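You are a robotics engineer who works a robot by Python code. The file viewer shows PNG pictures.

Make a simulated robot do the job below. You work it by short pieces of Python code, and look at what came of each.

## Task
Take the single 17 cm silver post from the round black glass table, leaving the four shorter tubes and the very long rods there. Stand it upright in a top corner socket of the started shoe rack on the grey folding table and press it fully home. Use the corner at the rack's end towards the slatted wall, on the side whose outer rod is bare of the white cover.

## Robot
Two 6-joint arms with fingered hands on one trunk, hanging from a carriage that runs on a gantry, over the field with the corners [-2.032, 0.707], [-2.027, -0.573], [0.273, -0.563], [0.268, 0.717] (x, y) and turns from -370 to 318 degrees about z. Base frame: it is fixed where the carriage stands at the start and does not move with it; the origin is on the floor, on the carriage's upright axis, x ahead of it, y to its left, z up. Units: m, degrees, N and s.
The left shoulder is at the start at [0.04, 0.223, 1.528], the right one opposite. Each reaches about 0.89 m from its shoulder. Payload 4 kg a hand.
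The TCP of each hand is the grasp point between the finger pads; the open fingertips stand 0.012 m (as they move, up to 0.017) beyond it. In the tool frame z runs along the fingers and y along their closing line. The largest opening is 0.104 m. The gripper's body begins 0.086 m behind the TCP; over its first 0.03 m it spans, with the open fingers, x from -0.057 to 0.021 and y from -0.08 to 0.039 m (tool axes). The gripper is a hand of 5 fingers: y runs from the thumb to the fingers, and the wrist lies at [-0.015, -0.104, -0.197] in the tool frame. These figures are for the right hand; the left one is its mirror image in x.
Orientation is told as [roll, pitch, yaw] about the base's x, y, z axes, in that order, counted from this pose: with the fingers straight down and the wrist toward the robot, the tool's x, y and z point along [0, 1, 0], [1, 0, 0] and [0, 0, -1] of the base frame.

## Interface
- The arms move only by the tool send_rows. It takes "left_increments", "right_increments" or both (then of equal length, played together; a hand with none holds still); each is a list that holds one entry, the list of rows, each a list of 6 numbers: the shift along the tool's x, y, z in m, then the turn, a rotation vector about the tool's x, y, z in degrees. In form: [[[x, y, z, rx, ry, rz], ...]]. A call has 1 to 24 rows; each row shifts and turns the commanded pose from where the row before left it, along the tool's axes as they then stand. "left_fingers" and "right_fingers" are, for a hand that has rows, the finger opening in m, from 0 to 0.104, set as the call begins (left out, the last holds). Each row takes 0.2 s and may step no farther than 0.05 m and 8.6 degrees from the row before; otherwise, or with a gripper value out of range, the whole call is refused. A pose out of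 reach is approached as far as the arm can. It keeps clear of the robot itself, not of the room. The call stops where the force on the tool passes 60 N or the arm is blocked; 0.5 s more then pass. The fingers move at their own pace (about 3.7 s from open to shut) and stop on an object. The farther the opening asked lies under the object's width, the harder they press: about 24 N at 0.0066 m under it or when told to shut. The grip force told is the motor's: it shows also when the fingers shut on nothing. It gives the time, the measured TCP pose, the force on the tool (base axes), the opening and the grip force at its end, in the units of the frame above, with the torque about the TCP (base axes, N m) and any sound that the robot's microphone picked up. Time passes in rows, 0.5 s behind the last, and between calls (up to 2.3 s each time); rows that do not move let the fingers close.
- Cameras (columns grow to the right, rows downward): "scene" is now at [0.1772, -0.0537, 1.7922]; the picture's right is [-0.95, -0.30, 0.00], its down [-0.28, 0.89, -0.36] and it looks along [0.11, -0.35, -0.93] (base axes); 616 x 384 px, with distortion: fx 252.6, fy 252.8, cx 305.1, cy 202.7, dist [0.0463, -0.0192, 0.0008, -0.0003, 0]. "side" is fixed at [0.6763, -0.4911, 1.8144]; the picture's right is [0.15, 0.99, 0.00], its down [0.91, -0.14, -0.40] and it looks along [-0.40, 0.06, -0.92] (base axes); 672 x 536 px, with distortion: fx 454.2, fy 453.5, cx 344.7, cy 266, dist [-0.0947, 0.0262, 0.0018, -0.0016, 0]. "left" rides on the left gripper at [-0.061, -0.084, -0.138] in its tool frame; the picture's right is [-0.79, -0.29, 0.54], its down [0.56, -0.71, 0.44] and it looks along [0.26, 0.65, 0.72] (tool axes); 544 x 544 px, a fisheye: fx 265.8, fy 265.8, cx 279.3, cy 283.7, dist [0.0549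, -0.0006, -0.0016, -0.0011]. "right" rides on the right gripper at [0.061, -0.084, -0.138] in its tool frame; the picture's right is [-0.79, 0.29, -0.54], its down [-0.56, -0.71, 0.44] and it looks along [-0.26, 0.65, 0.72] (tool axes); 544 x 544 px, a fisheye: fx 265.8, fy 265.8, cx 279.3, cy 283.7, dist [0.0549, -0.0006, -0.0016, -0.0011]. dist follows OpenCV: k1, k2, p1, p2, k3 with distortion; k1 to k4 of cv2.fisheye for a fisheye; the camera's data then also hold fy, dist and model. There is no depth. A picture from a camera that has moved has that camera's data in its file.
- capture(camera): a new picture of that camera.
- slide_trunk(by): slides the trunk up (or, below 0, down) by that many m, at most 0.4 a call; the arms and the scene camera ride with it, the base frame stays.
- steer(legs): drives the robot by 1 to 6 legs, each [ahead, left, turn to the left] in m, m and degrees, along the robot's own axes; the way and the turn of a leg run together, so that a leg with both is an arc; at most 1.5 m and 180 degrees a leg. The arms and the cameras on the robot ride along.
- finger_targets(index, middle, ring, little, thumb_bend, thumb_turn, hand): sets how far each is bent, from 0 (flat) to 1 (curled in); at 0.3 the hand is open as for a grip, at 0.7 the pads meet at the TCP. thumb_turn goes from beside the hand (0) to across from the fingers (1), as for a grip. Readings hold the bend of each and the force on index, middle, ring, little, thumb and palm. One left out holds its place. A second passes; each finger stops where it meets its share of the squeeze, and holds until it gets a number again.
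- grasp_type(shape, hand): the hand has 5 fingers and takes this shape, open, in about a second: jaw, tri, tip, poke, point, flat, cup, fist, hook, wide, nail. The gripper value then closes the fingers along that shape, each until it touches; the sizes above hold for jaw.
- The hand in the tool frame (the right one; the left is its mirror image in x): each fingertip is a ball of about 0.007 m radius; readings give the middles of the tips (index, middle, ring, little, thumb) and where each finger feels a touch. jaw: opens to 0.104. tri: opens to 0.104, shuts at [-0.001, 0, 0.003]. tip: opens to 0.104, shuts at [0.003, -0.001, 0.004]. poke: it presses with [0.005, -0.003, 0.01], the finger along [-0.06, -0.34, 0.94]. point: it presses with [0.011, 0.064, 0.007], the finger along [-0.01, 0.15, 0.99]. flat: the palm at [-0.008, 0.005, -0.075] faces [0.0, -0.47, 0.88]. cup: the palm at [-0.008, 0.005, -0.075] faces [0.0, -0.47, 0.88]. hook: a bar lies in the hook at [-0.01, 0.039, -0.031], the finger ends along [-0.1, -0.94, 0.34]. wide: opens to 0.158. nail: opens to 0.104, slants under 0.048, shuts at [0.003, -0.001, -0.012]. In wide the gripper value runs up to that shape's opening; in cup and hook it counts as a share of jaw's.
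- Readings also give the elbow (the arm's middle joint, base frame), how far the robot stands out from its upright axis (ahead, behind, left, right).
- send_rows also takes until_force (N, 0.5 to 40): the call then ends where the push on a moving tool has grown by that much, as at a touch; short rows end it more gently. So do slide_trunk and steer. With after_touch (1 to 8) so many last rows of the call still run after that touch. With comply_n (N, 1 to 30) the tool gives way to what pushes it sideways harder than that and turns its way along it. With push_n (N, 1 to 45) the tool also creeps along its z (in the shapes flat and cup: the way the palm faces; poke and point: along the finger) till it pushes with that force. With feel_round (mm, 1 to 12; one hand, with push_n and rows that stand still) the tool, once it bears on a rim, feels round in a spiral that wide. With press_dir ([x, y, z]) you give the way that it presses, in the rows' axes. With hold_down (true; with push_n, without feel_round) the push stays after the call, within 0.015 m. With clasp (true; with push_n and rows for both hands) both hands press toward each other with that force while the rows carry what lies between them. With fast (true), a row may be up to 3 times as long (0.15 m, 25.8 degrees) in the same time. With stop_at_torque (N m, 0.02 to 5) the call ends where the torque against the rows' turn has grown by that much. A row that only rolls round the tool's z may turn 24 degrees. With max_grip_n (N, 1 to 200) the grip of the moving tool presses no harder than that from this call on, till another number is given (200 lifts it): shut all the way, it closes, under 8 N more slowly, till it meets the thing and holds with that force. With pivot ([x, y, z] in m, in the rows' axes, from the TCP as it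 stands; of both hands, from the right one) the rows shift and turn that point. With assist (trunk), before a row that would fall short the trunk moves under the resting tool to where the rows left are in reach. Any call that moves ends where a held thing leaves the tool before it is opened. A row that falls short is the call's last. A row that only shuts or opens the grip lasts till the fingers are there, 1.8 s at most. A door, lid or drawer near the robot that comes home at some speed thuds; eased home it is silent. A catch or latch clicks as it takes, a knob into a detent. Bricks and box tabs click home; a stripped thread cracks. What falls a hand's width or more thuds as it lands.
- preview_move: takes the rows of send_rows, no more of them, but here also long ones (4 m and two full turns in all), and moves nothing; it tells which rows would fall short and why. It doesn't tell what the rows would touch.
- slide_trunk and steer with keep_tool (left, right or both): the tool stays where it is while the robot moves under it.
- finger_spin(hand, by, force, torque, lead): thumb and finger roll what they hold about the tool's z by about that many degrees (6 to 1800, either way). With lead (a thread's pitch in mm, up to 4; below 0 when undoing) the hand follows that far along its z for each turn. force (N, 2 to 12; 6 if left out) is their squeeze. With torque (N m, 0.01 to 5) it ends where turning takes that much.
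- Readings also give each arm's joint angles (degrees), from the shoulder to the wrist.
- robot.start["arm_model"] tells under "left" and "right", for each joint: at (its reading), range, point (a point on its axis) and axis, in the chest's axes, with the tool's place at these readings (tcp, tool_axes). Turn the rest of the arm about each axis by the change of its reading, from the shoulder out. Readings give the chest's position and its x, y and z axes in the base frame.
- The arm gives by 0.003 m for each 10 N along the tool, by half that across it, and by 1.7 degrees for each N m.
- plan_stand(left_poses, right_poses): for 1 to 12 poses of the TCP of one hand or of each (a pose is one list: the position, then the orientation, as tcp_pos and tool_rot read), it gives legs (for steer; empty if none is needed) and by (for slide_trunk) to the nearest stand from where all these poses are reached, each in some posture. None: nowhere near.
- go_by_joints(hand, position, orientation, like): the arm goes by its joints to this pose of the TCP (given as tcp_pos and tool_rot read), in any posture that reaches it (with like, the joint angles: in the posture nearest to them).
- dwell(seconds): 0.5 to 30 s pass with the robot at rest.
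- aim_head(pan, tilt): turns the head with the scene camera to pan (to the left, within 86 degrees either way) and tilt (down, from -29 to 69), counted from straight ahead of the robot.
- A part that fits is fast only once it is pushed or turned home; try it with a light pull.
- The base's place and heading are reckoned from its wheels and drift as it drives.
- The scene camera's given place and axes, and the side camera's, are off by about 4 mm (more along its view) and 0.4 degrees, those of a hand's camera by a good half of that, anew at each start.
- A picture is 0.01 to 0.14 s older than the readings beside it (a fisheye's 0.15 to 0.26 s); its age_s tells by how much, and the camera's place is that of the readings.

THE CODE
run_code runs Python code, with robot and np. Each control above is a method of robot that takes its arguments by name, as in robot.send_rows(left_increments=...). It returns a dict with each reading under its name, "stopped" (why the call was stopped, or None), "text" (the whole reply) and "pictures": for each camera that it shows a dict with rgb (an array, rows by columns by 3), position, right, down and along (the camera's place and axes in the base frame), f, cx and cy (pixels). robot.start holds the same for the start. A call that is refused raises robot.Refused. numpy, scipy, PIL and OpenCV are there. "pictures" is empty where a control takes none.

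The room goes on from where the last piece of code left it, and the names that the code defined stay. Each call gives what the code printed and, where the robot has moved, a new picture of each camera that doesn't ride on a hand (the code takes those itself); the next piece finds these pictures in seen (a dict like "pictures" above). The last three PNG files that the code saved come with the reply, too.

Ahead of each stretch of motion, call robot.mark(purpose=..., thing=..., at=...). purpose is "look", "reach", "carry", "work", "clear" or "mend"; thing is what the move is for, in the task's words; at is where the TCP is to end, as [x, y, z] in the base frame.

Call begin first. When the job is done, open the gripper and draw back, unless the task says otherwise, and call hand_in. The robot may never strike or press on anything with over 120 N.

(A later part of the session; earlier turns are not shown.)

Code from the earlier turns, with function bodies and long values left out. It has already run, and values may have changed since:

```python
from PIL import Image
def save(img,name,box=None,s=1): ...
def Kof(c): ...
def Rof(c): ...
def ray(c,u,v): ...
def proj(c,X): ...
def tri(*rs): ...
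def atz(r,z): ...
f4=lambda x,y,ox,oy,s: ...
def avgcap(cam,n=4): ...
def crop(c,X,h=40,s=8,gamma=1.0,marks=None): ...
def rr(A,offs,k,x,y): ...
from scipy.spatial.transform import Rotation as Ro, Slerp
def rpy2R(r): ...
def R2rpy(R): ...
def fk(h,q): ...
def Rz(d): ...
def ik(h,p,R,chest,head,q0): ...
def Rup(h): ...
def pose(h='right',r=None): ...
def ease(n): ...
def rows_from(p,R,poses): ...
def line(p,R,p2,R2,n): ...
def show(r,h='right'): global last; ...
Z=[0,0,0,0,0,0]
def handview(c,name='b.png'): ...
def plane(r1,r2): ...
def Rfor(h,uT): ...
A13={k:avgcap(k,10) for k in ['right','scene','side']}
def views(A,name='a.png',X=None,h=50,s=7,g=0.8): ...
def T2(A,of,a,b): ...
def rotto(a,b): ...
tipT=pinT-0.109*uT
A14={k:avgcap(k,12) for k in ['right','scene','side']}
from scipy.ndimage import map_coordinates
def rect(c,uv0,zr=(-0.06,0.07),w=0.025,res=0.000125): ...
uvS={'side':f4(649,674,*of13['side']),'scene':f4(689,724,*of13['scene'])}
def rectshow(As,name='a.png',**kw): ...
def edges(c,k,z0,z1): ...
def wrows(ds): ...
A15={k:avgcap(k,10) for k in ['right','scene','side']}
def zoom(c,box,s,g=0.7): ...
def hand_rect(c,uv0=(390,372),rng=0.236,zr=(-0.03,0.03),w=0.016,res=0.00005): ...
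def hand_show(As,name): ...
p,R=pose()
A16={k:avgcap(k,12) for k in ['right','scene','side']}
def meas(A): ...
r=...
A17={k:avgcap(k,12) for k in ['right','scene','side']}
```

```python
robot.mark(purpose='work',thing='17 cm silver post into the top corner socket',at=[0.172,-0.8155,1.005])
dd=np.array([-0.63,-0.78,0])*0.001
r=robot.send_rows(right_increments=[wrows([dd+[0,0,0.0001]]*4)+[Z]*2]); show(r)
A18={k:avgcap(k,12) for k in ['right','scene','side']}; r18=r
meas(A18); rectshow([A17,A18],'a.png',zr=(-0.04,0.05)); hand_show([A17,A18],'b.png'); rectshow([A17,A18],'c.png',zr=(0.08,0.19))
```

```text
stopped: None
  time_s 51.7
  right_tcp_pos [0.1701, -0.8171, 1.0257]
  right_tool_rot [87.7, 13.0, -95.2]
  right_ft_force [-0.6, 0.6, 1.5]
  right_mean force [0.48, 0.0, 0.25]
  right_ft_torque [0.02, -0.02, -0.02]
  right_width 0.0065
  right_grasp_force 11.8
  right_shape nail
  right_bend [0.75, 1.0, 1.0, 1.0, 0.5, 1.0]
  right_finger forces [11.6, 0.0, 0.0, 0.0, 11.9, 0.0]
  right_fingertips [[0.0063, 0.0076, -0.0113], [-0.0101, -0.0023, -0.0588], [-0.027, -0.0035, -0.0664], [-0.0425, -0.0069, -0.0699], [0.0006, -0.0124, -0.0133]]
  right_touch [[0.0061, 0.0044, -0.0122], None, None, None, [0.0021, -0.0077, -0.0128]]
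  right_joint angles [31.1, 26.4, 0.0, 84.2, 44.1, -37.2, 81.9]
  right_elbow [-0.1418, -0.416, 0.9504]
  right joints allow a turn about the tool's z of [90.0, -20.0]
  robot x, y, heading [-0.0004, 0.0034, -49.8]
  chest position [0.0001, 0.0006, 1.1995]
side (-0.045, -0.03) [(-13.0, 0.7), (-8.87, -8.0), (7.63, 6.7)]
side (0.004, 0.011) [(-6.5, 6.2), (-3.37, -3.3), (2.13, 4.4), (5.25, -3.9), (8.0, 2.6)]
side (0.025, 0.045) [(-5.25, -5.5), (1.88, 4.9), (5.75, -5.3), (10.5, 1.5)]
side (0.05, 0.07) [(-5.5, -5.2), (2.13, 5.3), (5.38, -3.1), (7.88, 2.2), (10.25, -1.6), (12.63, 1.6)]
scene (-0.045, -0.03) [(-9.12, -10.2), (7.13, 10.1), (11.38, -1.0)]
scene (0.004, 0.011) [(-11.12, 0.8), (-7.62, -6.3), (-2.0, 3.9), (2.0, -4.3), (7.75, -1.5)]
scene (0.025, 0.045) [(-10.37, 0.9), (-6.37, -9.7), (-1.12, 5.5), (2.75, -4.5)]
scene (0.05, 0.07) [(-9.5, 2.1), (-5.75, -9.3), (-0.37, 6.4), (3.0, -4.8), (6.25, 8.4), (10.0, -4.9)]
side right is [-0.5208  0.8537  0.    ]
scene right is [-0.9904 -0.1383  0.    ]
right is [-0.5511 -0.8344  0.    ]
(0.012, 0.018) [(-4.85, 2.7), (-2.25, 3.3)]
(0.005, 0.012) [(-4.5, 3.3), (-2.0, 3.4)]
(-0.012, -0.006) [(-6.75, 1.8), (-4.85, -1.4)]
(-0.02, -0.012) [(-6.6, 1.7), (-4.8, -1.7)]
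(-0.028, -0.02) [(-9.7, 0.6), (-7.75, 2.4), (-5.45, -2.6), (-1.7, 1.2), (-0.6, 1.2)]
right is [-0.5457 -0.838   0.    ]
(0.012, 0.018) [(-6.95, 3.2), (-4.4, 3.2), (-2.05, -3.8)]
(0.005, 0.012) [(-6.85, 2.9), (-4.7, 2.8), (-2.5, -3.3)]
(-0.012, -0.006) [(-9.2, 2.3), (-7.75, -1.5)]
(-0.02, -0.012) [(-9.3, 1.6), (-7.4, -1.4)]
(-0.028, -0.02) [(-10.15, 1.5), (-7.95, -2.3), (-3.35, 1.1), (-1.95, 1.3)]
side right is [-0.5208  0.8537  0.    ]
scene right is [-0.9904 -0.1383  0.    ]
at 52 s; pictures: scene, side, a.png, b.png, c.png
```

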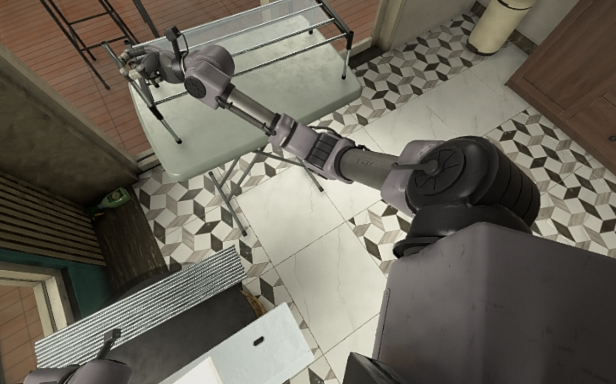

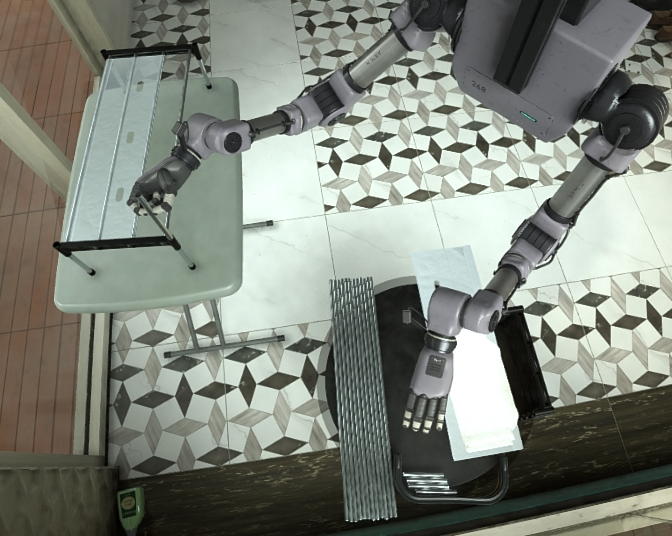

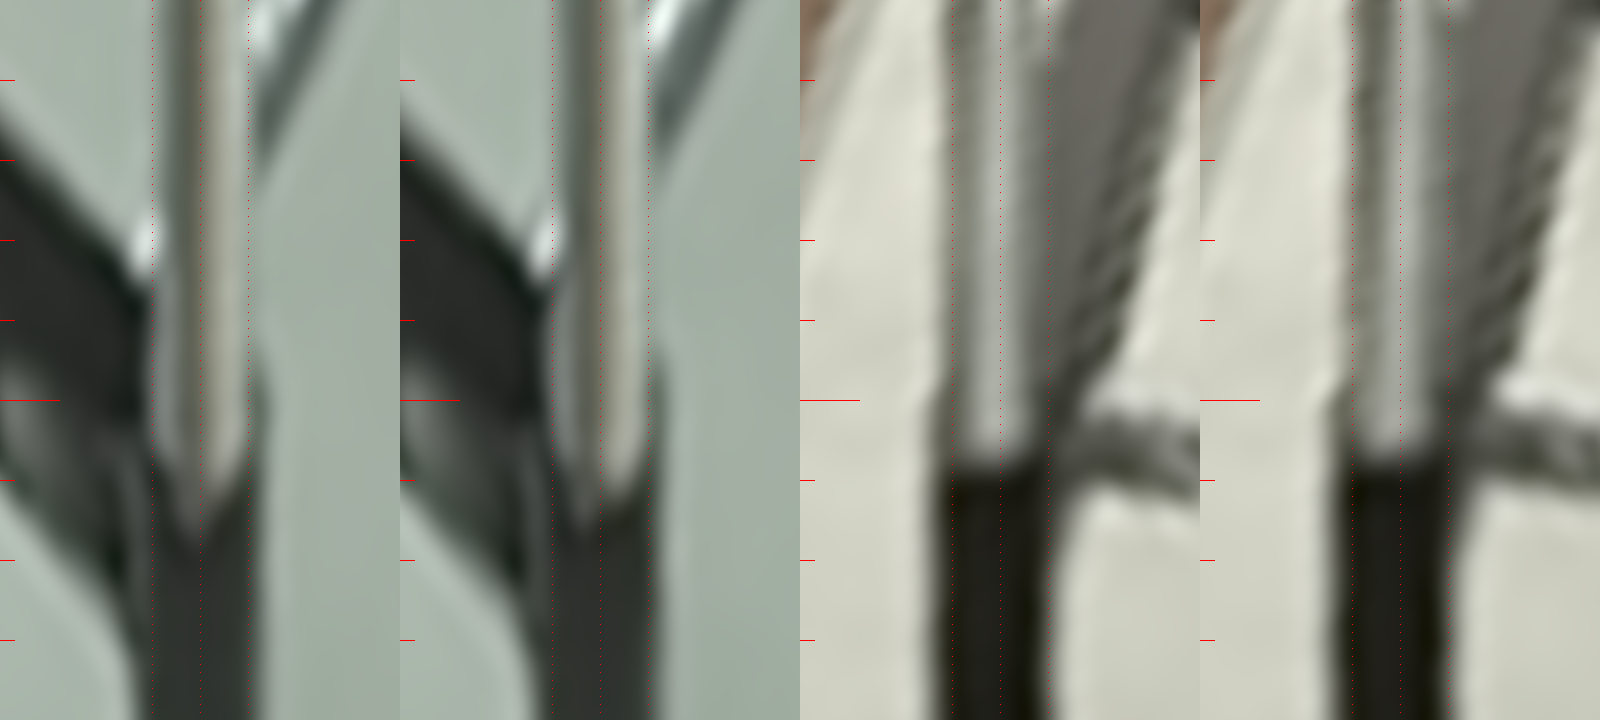

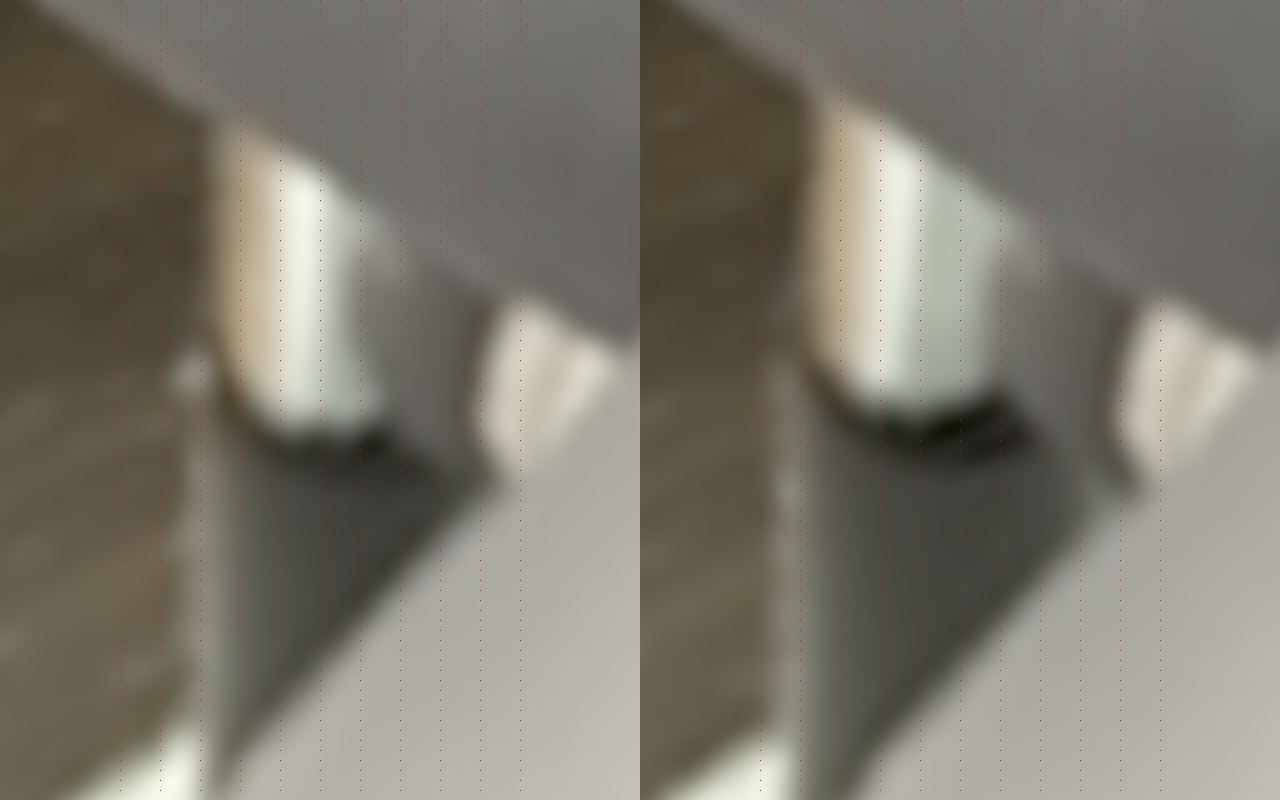

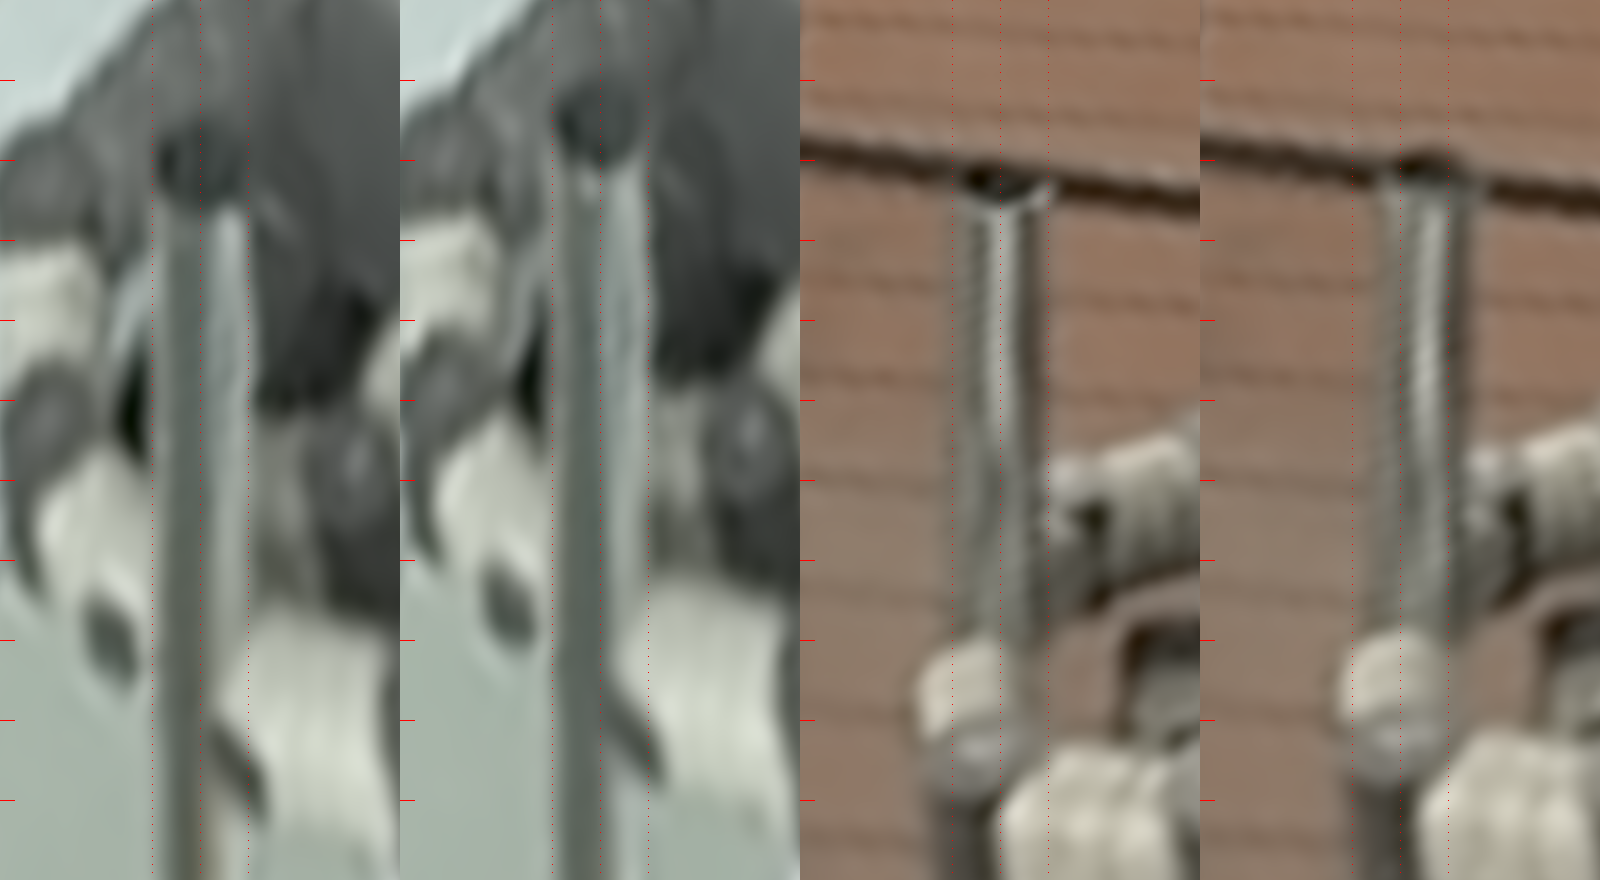

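```python
dd=np.array([-0.92,-0.38,0])*0.0006
r=robot.send_rows(right_increments=[wrows([dd+[0,0,0.00018]]*4)+[Z]*2]); show(r)
A19={k:avgcap(k,12) for k in ['right','scene','side']}; r19=r
meas(A19); rectshow([A18,A19],'a.png',zr=(-0.04,0.05)); hand_show([A18,A19],'b.png')
```

```text
stopped: None
  time_s 53.0
  right_tcp_pos [0.1667, -0.8176, 1.0271]
  right_tool_rot [87.7, 12.9, -95.2]
  right_ft_force [1.0, -0.5, -0.9]
  right_mean force [-0.51, -0.03, -0.23]
  right_ft_torque [-0.03, -0.02, -0.02]
  right_width 0.0065
  right_grasp_force 11.3
  right_shape nail
  right_bend [0.75, 1.0, 1.0, 1.0, 0.5, 1.0]
  right_finger forces [11.6, 0.0, 0.0, 0.0, 11.7, 0.0]
  right_fingertips [[0.0063, 0.0076, -0.0113], [-0.0101, -0.0023, -0.0588], [-0.027, -0.0035, -0.0664], [-0.0425, -0.0069, -0.0699], [0.0006, -0.0124, -0.0133]]
  right_touch [[0.0057, 0.0043, -0.0117], None, None, None, [0.0022, -0.0082, -0.013]]
  right_joint angles [31.1, 26.8, 0.0, 84.2, 44.4, -37.3, 81.8]
  right_elbow [-0.1452, -0.4166, 0.9498]
  right joints allow a turn about the tool's z of [90.0, -20.0]
  robot x, y, heading [-0.0004, 0.0034, -49.8]
  chest position [-0.0, 0.0006, 1.1995]
side (-0.045, -0.03) [(-8.75, -7.9), (7.63, 6.8)]
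side (0.004, 0.011) [(-7.0, 5.5), (-3.75, -2.7), (0.88, 4.5), (4.0, -4.9), (7.0, 5.2)]
side (0.025, 0.045) [(-6.75, -4.5), (0.13, 5.2), (4.38, -3.7), (10.75, 1.7)]
side (0.05, 0.07) [(-5.37, -5.4), (0.75, 5.1), (4.75, -2.5), (7.5, 2.1), (10.13, -1.6), (12.5, 1.8)]
scene (-0.045, -0.03) [(-9.12, -10.3), (7.0, 9.9), (11.38, -1.0)]
scene (0.004, 0.011) [(-9.12, 0.8), (-5.0, -8.6), (2.25, 6.1), (6.13, -3.8), (10.88, -2.3)]
scene (0.025, 0.045) [(-6.37, 0.9), (-2.37, -8.3), (2.38, 4.6), (6.0, -4.0), (10.25, -1.7)]
scene (0.05, 0.07) [(-8.5, 1.4), (-2.37, -10.3), (3.0, 5.6), (6.5, -4.3), (9.63, 2.9), (12.75, -3.7)]
side right is [-0.5208  0.8537  0.    ]
scene right is [-0.9904 -0.1383  0.    ]
right is [-0.5457 -0.838   0.    ]
(0.012, 0.018) [(-6.95, 3.2), (-4.4, 3.2), (-2.05, -3.8)]
(0.005, 0.012) [(-6.85, 2.9), (-4.7, 2.8), (-2.5, -3.3)]
(-0.012, -0.006) [(-9.2, 2.3), (-7.75, -1.5)]
(-0.02, -0.012) [(-9.3, 1.6), (-7.4, -1.4)]
(-0.028, -0.02) [(-10.15, 1.5), (-7.95, -2.3), (-3.35, 1.1), (-1.95, 1.3)]
right is [-0.5472 -0.837   0.    ]
(0.012, 0.018) [(-10.2, 1.0), (-9.0, -1.1), (-3.8, 3.4), (-1.35, 1.9)]
(0.005, 0.012) [(-11.5, 1.2), (-9.6, -1.7), (-4.3, 2.4), (-1.55, 4.5)]
(-0.012, -0.006) [(-11.5, 2.5), (-10.0, -1.7)]
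(-0.02, -0.012) [(-11.7, 1.9), (-9.8, -1.4)]
(-0.028, -0.02) [(-12.35, 1.4), (-10.1, -1.7), (-3.4, 1.3), (-2.0, 1.4)]
at 53 s; pictures: scene, side, a.png, b.png
```

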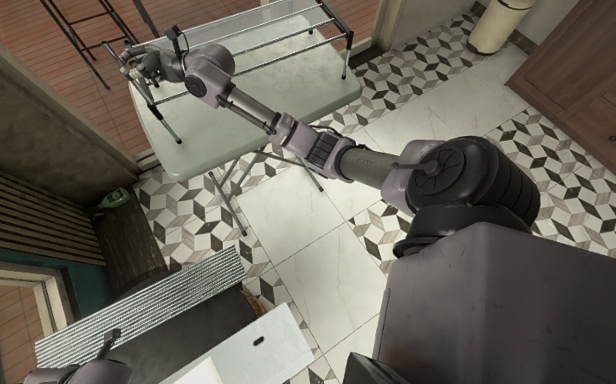

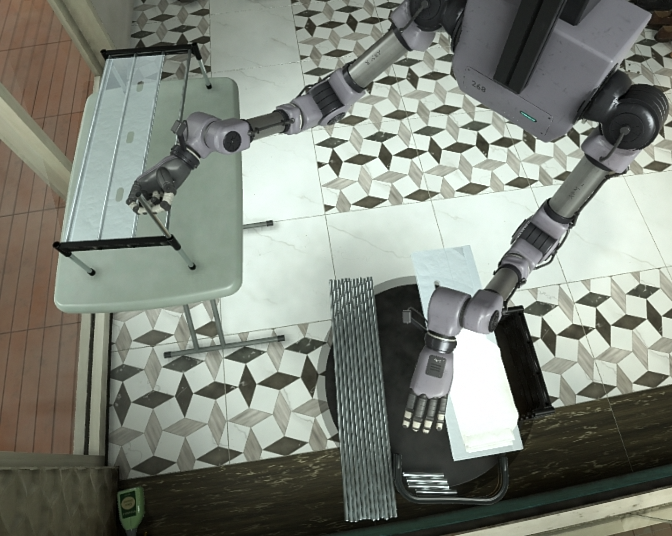

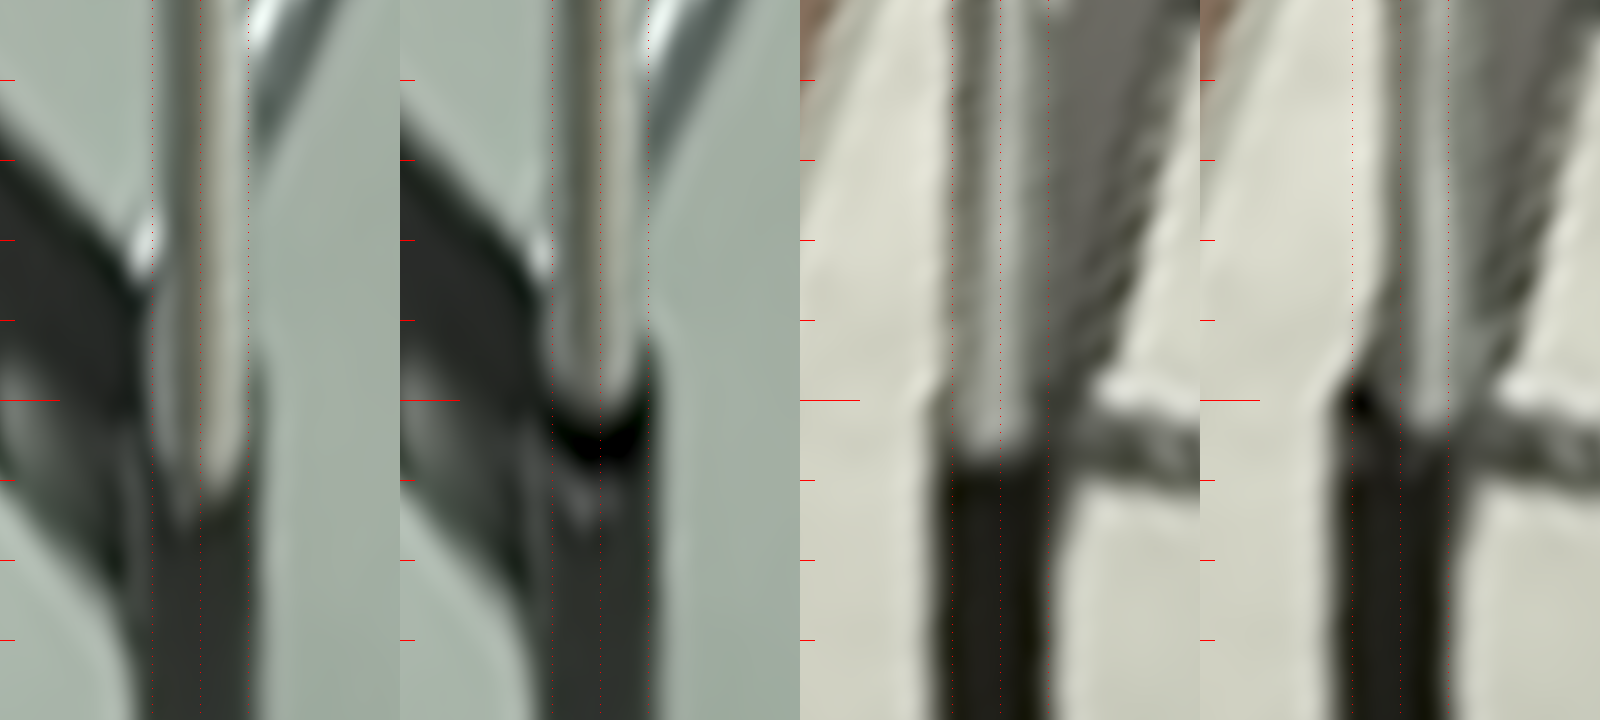

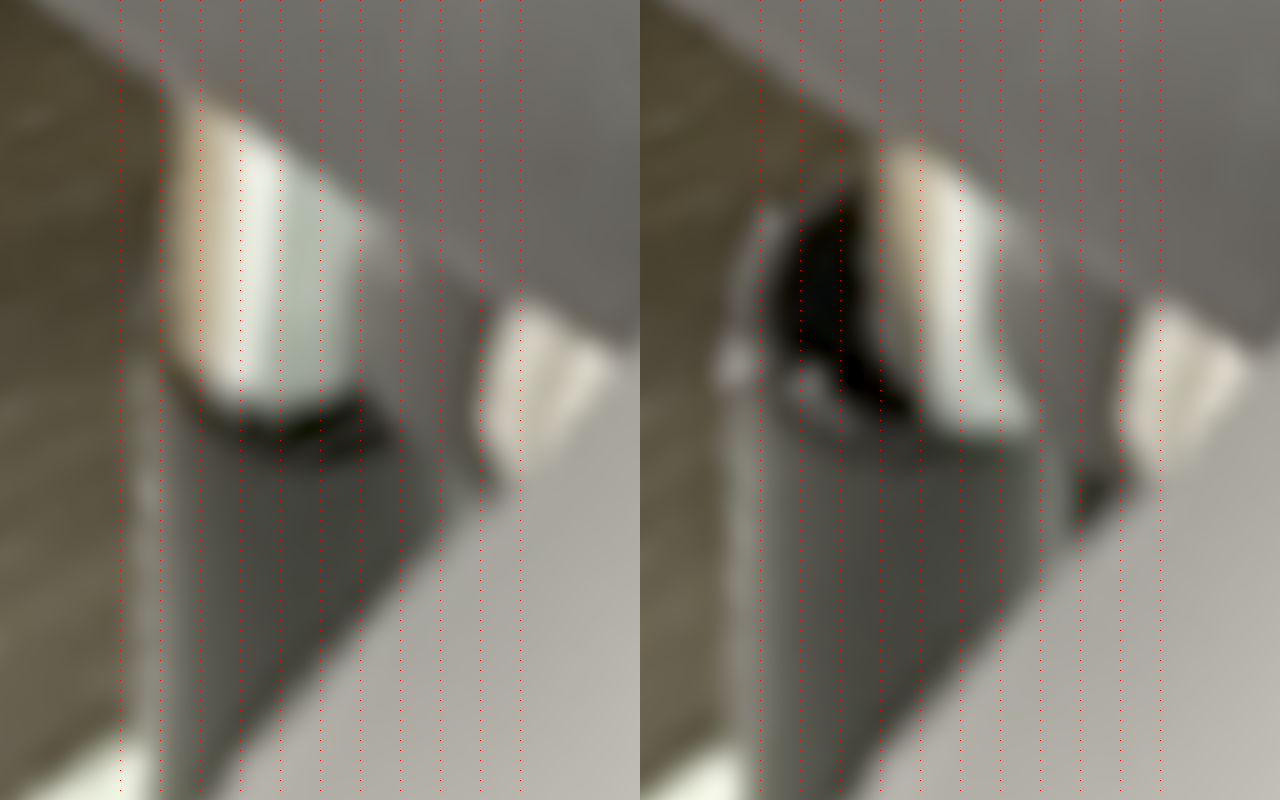

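```python
p,R=pose(); R_up=R.copy()
pinT=np.array([0.004,-0.002,-0.0127]); uT=R.T@np.array([0,0,1.]); tipT=pinT-0.1105*uT
tip0=p+R@tipT; hole=tip0+np.array([0.00413,0.00333,-0.0008]); print('hole in arm terms',hole)
e=np.array([np.cos(np.radians(39)),np.sin(np.radians(39)),0]); axl=np.cross([0,0,1],e)
def tpose(tipw,th): 
    R2=Ro.from_rotvec(axl*np.radians(th)).as_matrix()@R_up; return (tipw-R2@tipT,R2)
def state():
    p,R=pose(); t=p+R@tipT-hole; u=R@uT
    print('tip mm along,across,up',np.round(1000*np.array([t@e,t@axl,t[2]]),2),'lean',np.degrees([np.arcsin(u@e),np.arcsin(u@axl)]).round(2))
ps=[tpose(tip0+e*0.0025*s+np.array([0,0,0.0015])*min(1,2*s),15*s) for s in ease(7)]
ps+=[tpose(tip0+e*0.0025+np.array([0,0,0.0015-0.0005*i]),15) for i in range(1,11)]
r=robot.send_rows(right_increments=[rows_from(p,R,ps)],until_force=1.8); show(r); state()
A20={k:avgcap(k,12) for k in ['right','scene','side']}; r20=r
rectshow([A19,A20],'a.png',zr=(-0.04,0.05)); hand_show([A19,A20],'b.png')
```

```text
hole in arm terms [ 0.1584 -0.8122  0.9206]
stopped: stopped in row 15 (right hand): the force on the tool changed by as much as was asked; the commanded pose now lies on the row's line, as far along as the tool got
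  time_s 56.6
  right_tcp_pos [0.1906, -0.7988, 1.0197]
  right_tool_rot [77.4, 2.4, -96.6]
  right_ft_force [0.6, 1.7, 2.6]
  right_ft_torque [0.05, 0.05, -0.02]
  right_width 0.0065
  right_grasp_force 11.8
  right_shape nail
  right_bend [0.75, 1.0, 1.0, 1.0, 0.5, 1.0]
  right_finger forces [11.2, 0.0, 0.0, 0.0, 11.4, 0.1]
  right_fingertips [[0.0063, 0.0076, -0.0113], [-0.0101, -0.0023, -0.0588], [-0.027, -0.0035, -0.0664], [-0.0425, -0.0069, -0.0699], [-0.0004, -0.0128, -0.0127]]
  right_touch [[0.0053, 0.0033, -0.0125], None, None, None, [0.0008, -0.0085, -0.0123]]
  right_joint angles [31.2, 21.7, 0.0, 87.0, 31.9, -40.5, 74.7]
  right_elbow [-0.1206, -0.4044, 0.9417]
  right joints allow a turn about the tool's z of [110.0, -30.0]
  robot x, y, heading [-0.0004, 0.0034, -49.8]
  chest position [0.0001, 0.0005, 1.1995]
  stopped in row 15 (right hand) the force on the tool changed by as much as was asked; the commanded pose now lies on the row's line, as far along as the tool got
tip mm along,across,up [-1.32 -0.78 -1.1 ] lean [14.63  0.2 ]
side right is [-0.5208  0.8537  0.    ]
scene right is [-0.9904 -0.1384  0.    ]
right is [-0.5472 -0.837   0.    ]
(0.012, 0.018) [(-10.2, 1.0), (-9.0, -1.1), (-3.8, 3.4), (-1.35, 1.9)]
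(0.005, 0.012) [(-11.5, 1.2), (-9.6, -1.7), (-4.3, 2.4), (-1.55, 4.5)]
(-0.012, -0.006) [(-11.5, 2.5), (-10.0, -1.7)]
(-0.02, -0.012) [(-11.7, 1.9), (-9.8, -1.4)]
(-0.028, -0.02) [(-12.35, 1.4), (-10.1, -1.7), (-3.4, 1.3), (-2.0, 1.4)]
right is [-0.8133 -0.5819  0.    ]
(0.012, 0.018) [(-7.95, 1.5), (-1.3, -1.6)]
(0.005, 0.012) [(-11.8, 0.8), (-9.35, -3.0), (-6.65, 2.9), (-3.65, 0.6), (-1.0, -3.0)]
(-0.012, -0.006) [(-9.7, -6.2)]
(-0.02, -0.012) [(-9.65, -5.4)]
(-0.028, -0.02) [(-9.7, -5.4)]
at 57 s; pictures: scene, side, a.png, b.png
```

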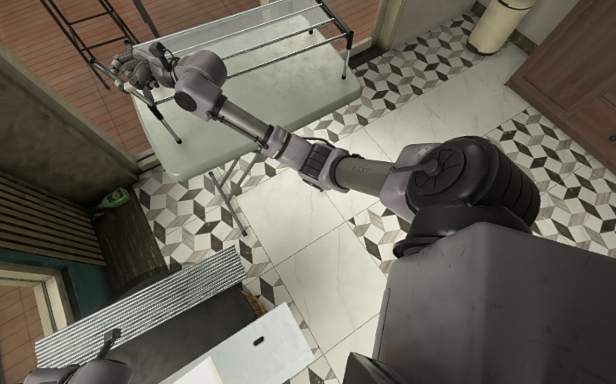

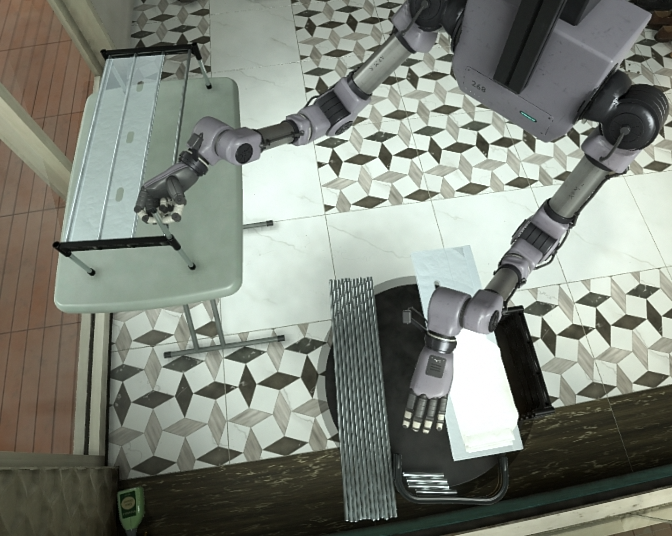

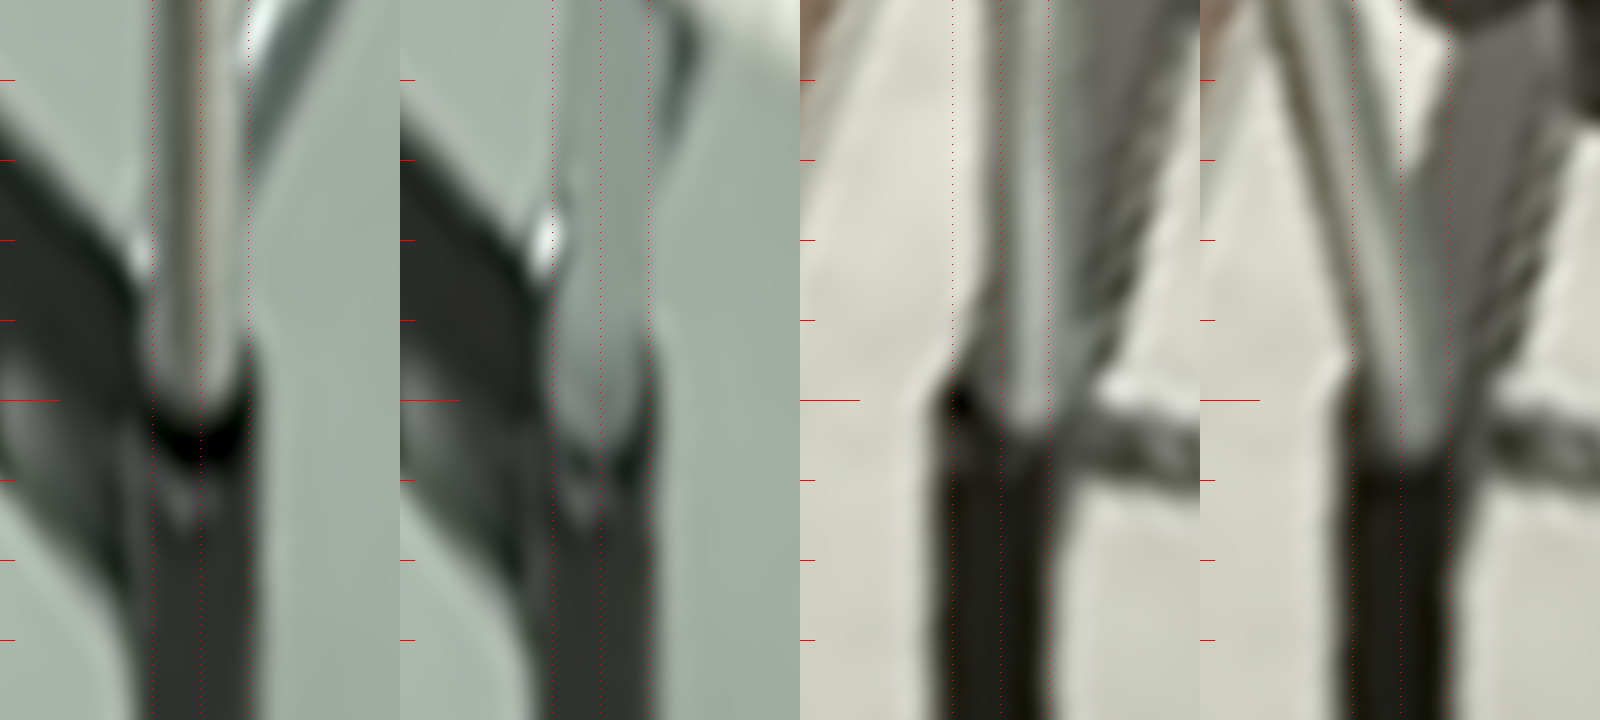

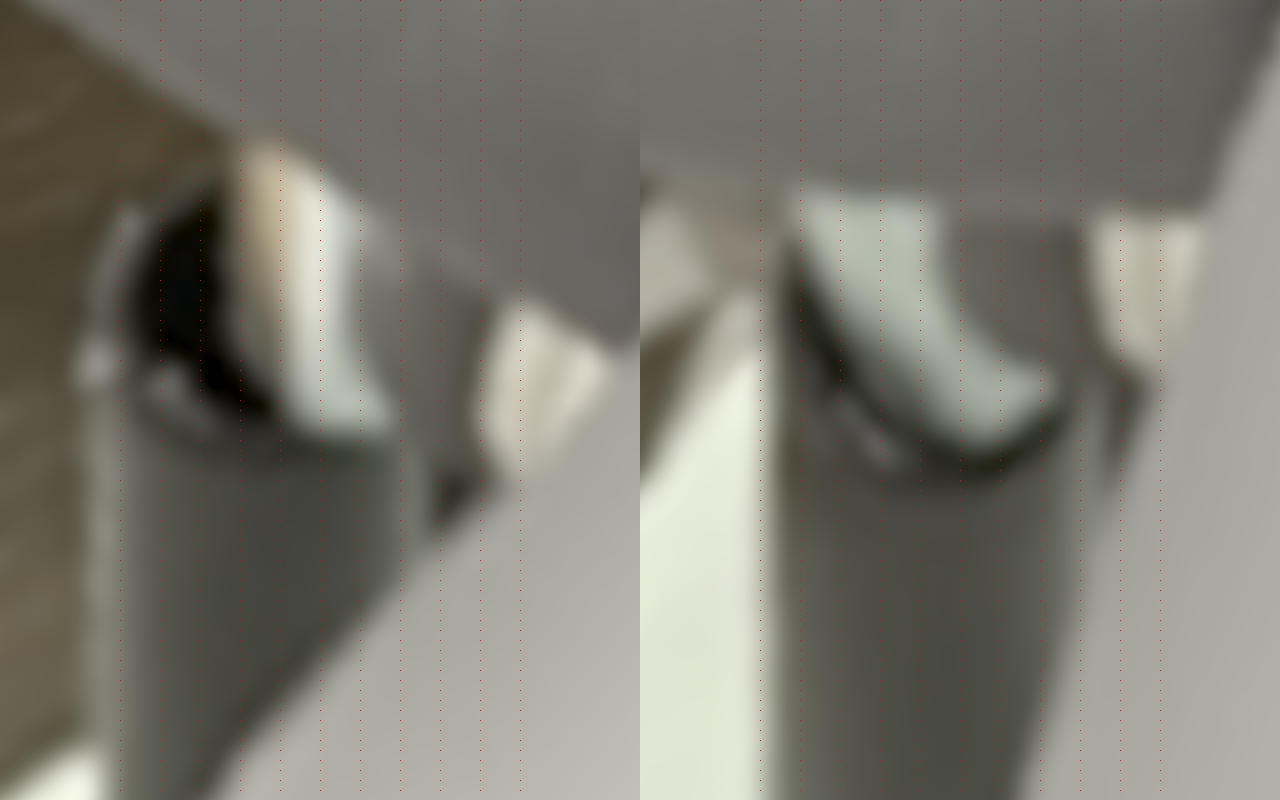

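```python
r=robot.send_rows(right_increments=[wrows([e*0.001+axl*0.00012+[0,0,-0.00005]]*6)+[Z]*2]); show(r); state()
A21={k:avgcap(k,12) for k in ['right','scene','side']}; r21=r
rectshow([A20,A21],'a.png',zr=(-0.04,0.05)); hand_show([A20,A21],'b.png')
```

```text
stopped: None
  time_s 58.3
  right_tcp_pos [0.1943, -0.7943, 1.0187]
  right_tool_rot [77.5, 2.3, -96.6]
  right_ft_force [-0.2, -0.6, 1.2]
  right_mean force [-0.18, 0.07, 0.04]
  right_ft_torque [0.01, 0.03, 0.04]
  right_width 0.0065
  right_grasp_force 11.9
  right_shape nail
  right_bend [0.75, 1.0, 1.0, 1.0, 0.5, 1.0]
  right_finger forces [11.4, 0.1, 0.0, 0.0, 11.4, 0.0]
  right_fingertips [[0.0063, 0.0076, -0.0113], [-0.0101, -0.0023, -0.0588], [-0.027, -0.0035, -0.0664], [-0.0425, -0.0069, -0.0699], [-0.0006, -0.0131, -0.0133]]
  right_touch [[0.0048, 0.0041, -0.0123], None, None, None, [0.002, -0.0079, -0.0131]]
  right_joint angles [30.8, 20.9, 0.0, 87.8, 30.7, -40.7, 75.2]
  right_elbow [-0.114, -0.4012, 0.9392]
  right joints allow a turn about the tool's z of [110.0, -30.0]
  robot x, y, heading [-0.0004, 0.0034, -49.8]
  chest position [0.0001, 0.0006, 1.1995]
tip mm along,across,up [ 4.38  0.15 -2.12] lean [14.63  0.33]
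side right is [-0.5208  0.8537  0.    ]
scene right is [-0.9904 -0.1383  0.    ]
right is [-0.8133 -0.5819  0.    ]
(0.012, 0.018) [(-7.95, 1.5), (-1.3, -1.6)]
(0.005, 0.012) [(-11.8, 0.8), (-9.35, -3.0), (-6.65, 2.9), (-3.65, 0.6), (-1.0, -3.0)]
(-0.012, -0.006) [(-9.7, -6.2)]
(-0.02, -0.012) [(-9.65, -5.4)]
(-0.028, -0.02) [(-9.7, -5.4)]
right is [-0.8145 -0.5801  0.    ]
(0.012, 0.018) [(-12.85, -1.1), (-3.2, -0.5)]
(0.005, 0.012) [(-10.85, 0.6), (-5.4, 2.3), (-3.15, -6.7), (-1.5, 1.3)]
(-0.012, -0.006) [(-3.45, -5.5)]
(-0.02, -0.012) [(-3.35, -5.3)]
(-0.028, -0.02) [(-3.25, -4.8)]
at 58 s; pictures: scene, side, a.png, b.png
```

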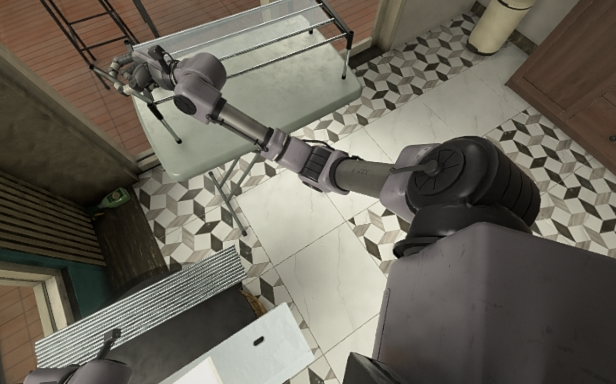

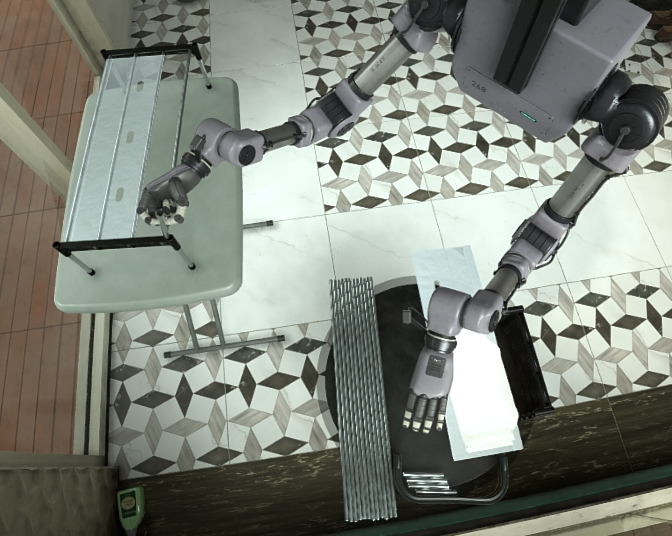

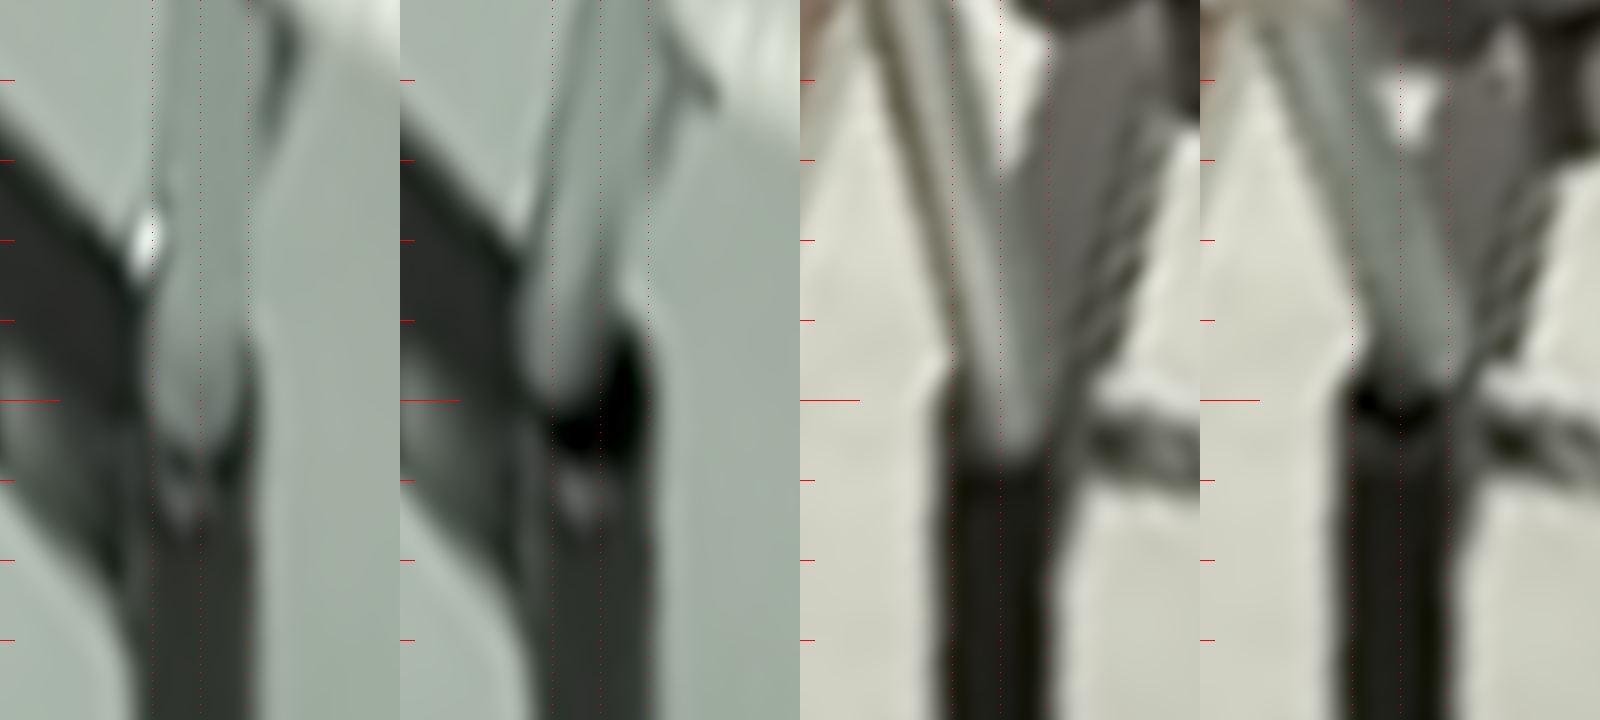

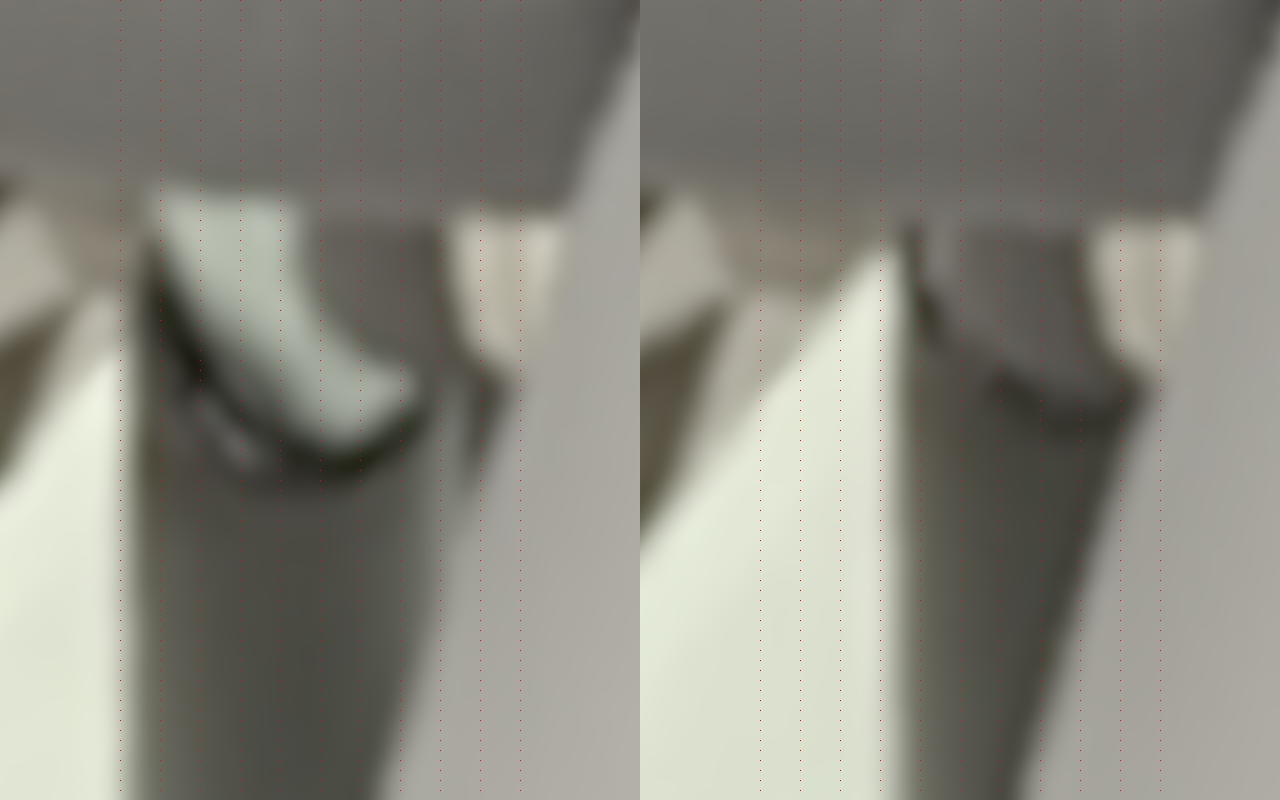

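```python
robot.mark(purpose='mend',thing='17 cm silver post into the top corner socket',at=[0.172,-0.8155,1.02])
r=robot.send_rows(right_increments=[wrows([axl*0.0002+[0,0,0.0003]]*4)+[Z]*2]); show(r); state()
A22={k:avgcap(k,12) for k in ['right','scene','side']}; r22=r
rectshow([A21,A22],'a.png',zr=(-0.04,0.05)); hand_show([A21,A22],'b.png'); handview(A22['right'],'c.png')
```

```text
stopped: None
  time_s 59.6
  right_tcp_pos [0.1945, -0.7943, 1.0211]
  right_tool_rot [77.5, 2.3, -96.6]
  right_ft_force [-0.5, -0.8, 0.4]
  right_mean force [-0.16, 0.28, -0.42]
  right_ft_torque [0.01, 0.01, 0.03]
  right_width 0.0065
  right_grasp_force 11.0
  right_shape nail
  right_bend [0.75, 1.0, 1.0, 1.0, 0.5, 1.0]
  right_finger forces [11.5, 0.1, 0.0, 0.1, 11.5, 0.0]
  right_fingertips [[0.0063, 0.0076, -0.0113], [-0.0101, -0.0023, -0.0588], [-0.027, -0.0035, -0.0664], [-0.0425, -0.0069, -0.0699], [-0.0006, -0.0131, -0.0133]]
  right_touch [[0.0052, 0.0045, -0.0113], None, None, None, [0.0013, -0.0076, -0.0136]]
  right_joint angles [30.7, 21.1, 0.0, 88.1, 30.7, -40.9, 75.4]
  right_elbow [-0.1188, -0.3986, 0.939]
  right joints allow a turn about the tool's z of [110.0, -30.0]
  robot x, y, heading [-0.0004, 0.0034, -49.8]
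  chest position [-0.0, 0.0006, 1.1995]
tip mm along,across,up [4.54 0.02 0.28] lean [14.63  0.33]
side right is [-0.5208  0.8537  0.    ]
scene right is [-0.9904 -0.1383  0.    ]
right is [-0.8145 -0.5801  0.    ]
(0.012, 0.018) [(-12.85, -1.1), (-3.2, -0.5)]
(0.005, 0.012) [(-10.85, 0.6), (-5.4, 2.3), (-3.15, -6.7), (-1.5, 1.3)]
(-0.012, -0.006) [(-3.45, -5.5)]
(-0.02, -0.012) [(-3.35, -5.3)]
(-0.028, -0.02) [(-3.25, -4.8)]
right is [-0.8133 -0.5818  0.    ]
(0.012, 0.018) [(-12.8, -1.1), (-1.7, 0.6)]
(0.005, 0.012) [(-11.3, 0.6), (-5.95, 2.1), (-3.75, -5.7), (-1.85, 2.0)]
(-0.012, -0.006) [(-4.15, -6.0)]
(-0.02, -0.012) [(-4.1, -5.6)]
(-0.028, -0.02) [(-3.95, -4.8)]
at 60 s; pictures: scene, side, a.png, b.png, c.png
```

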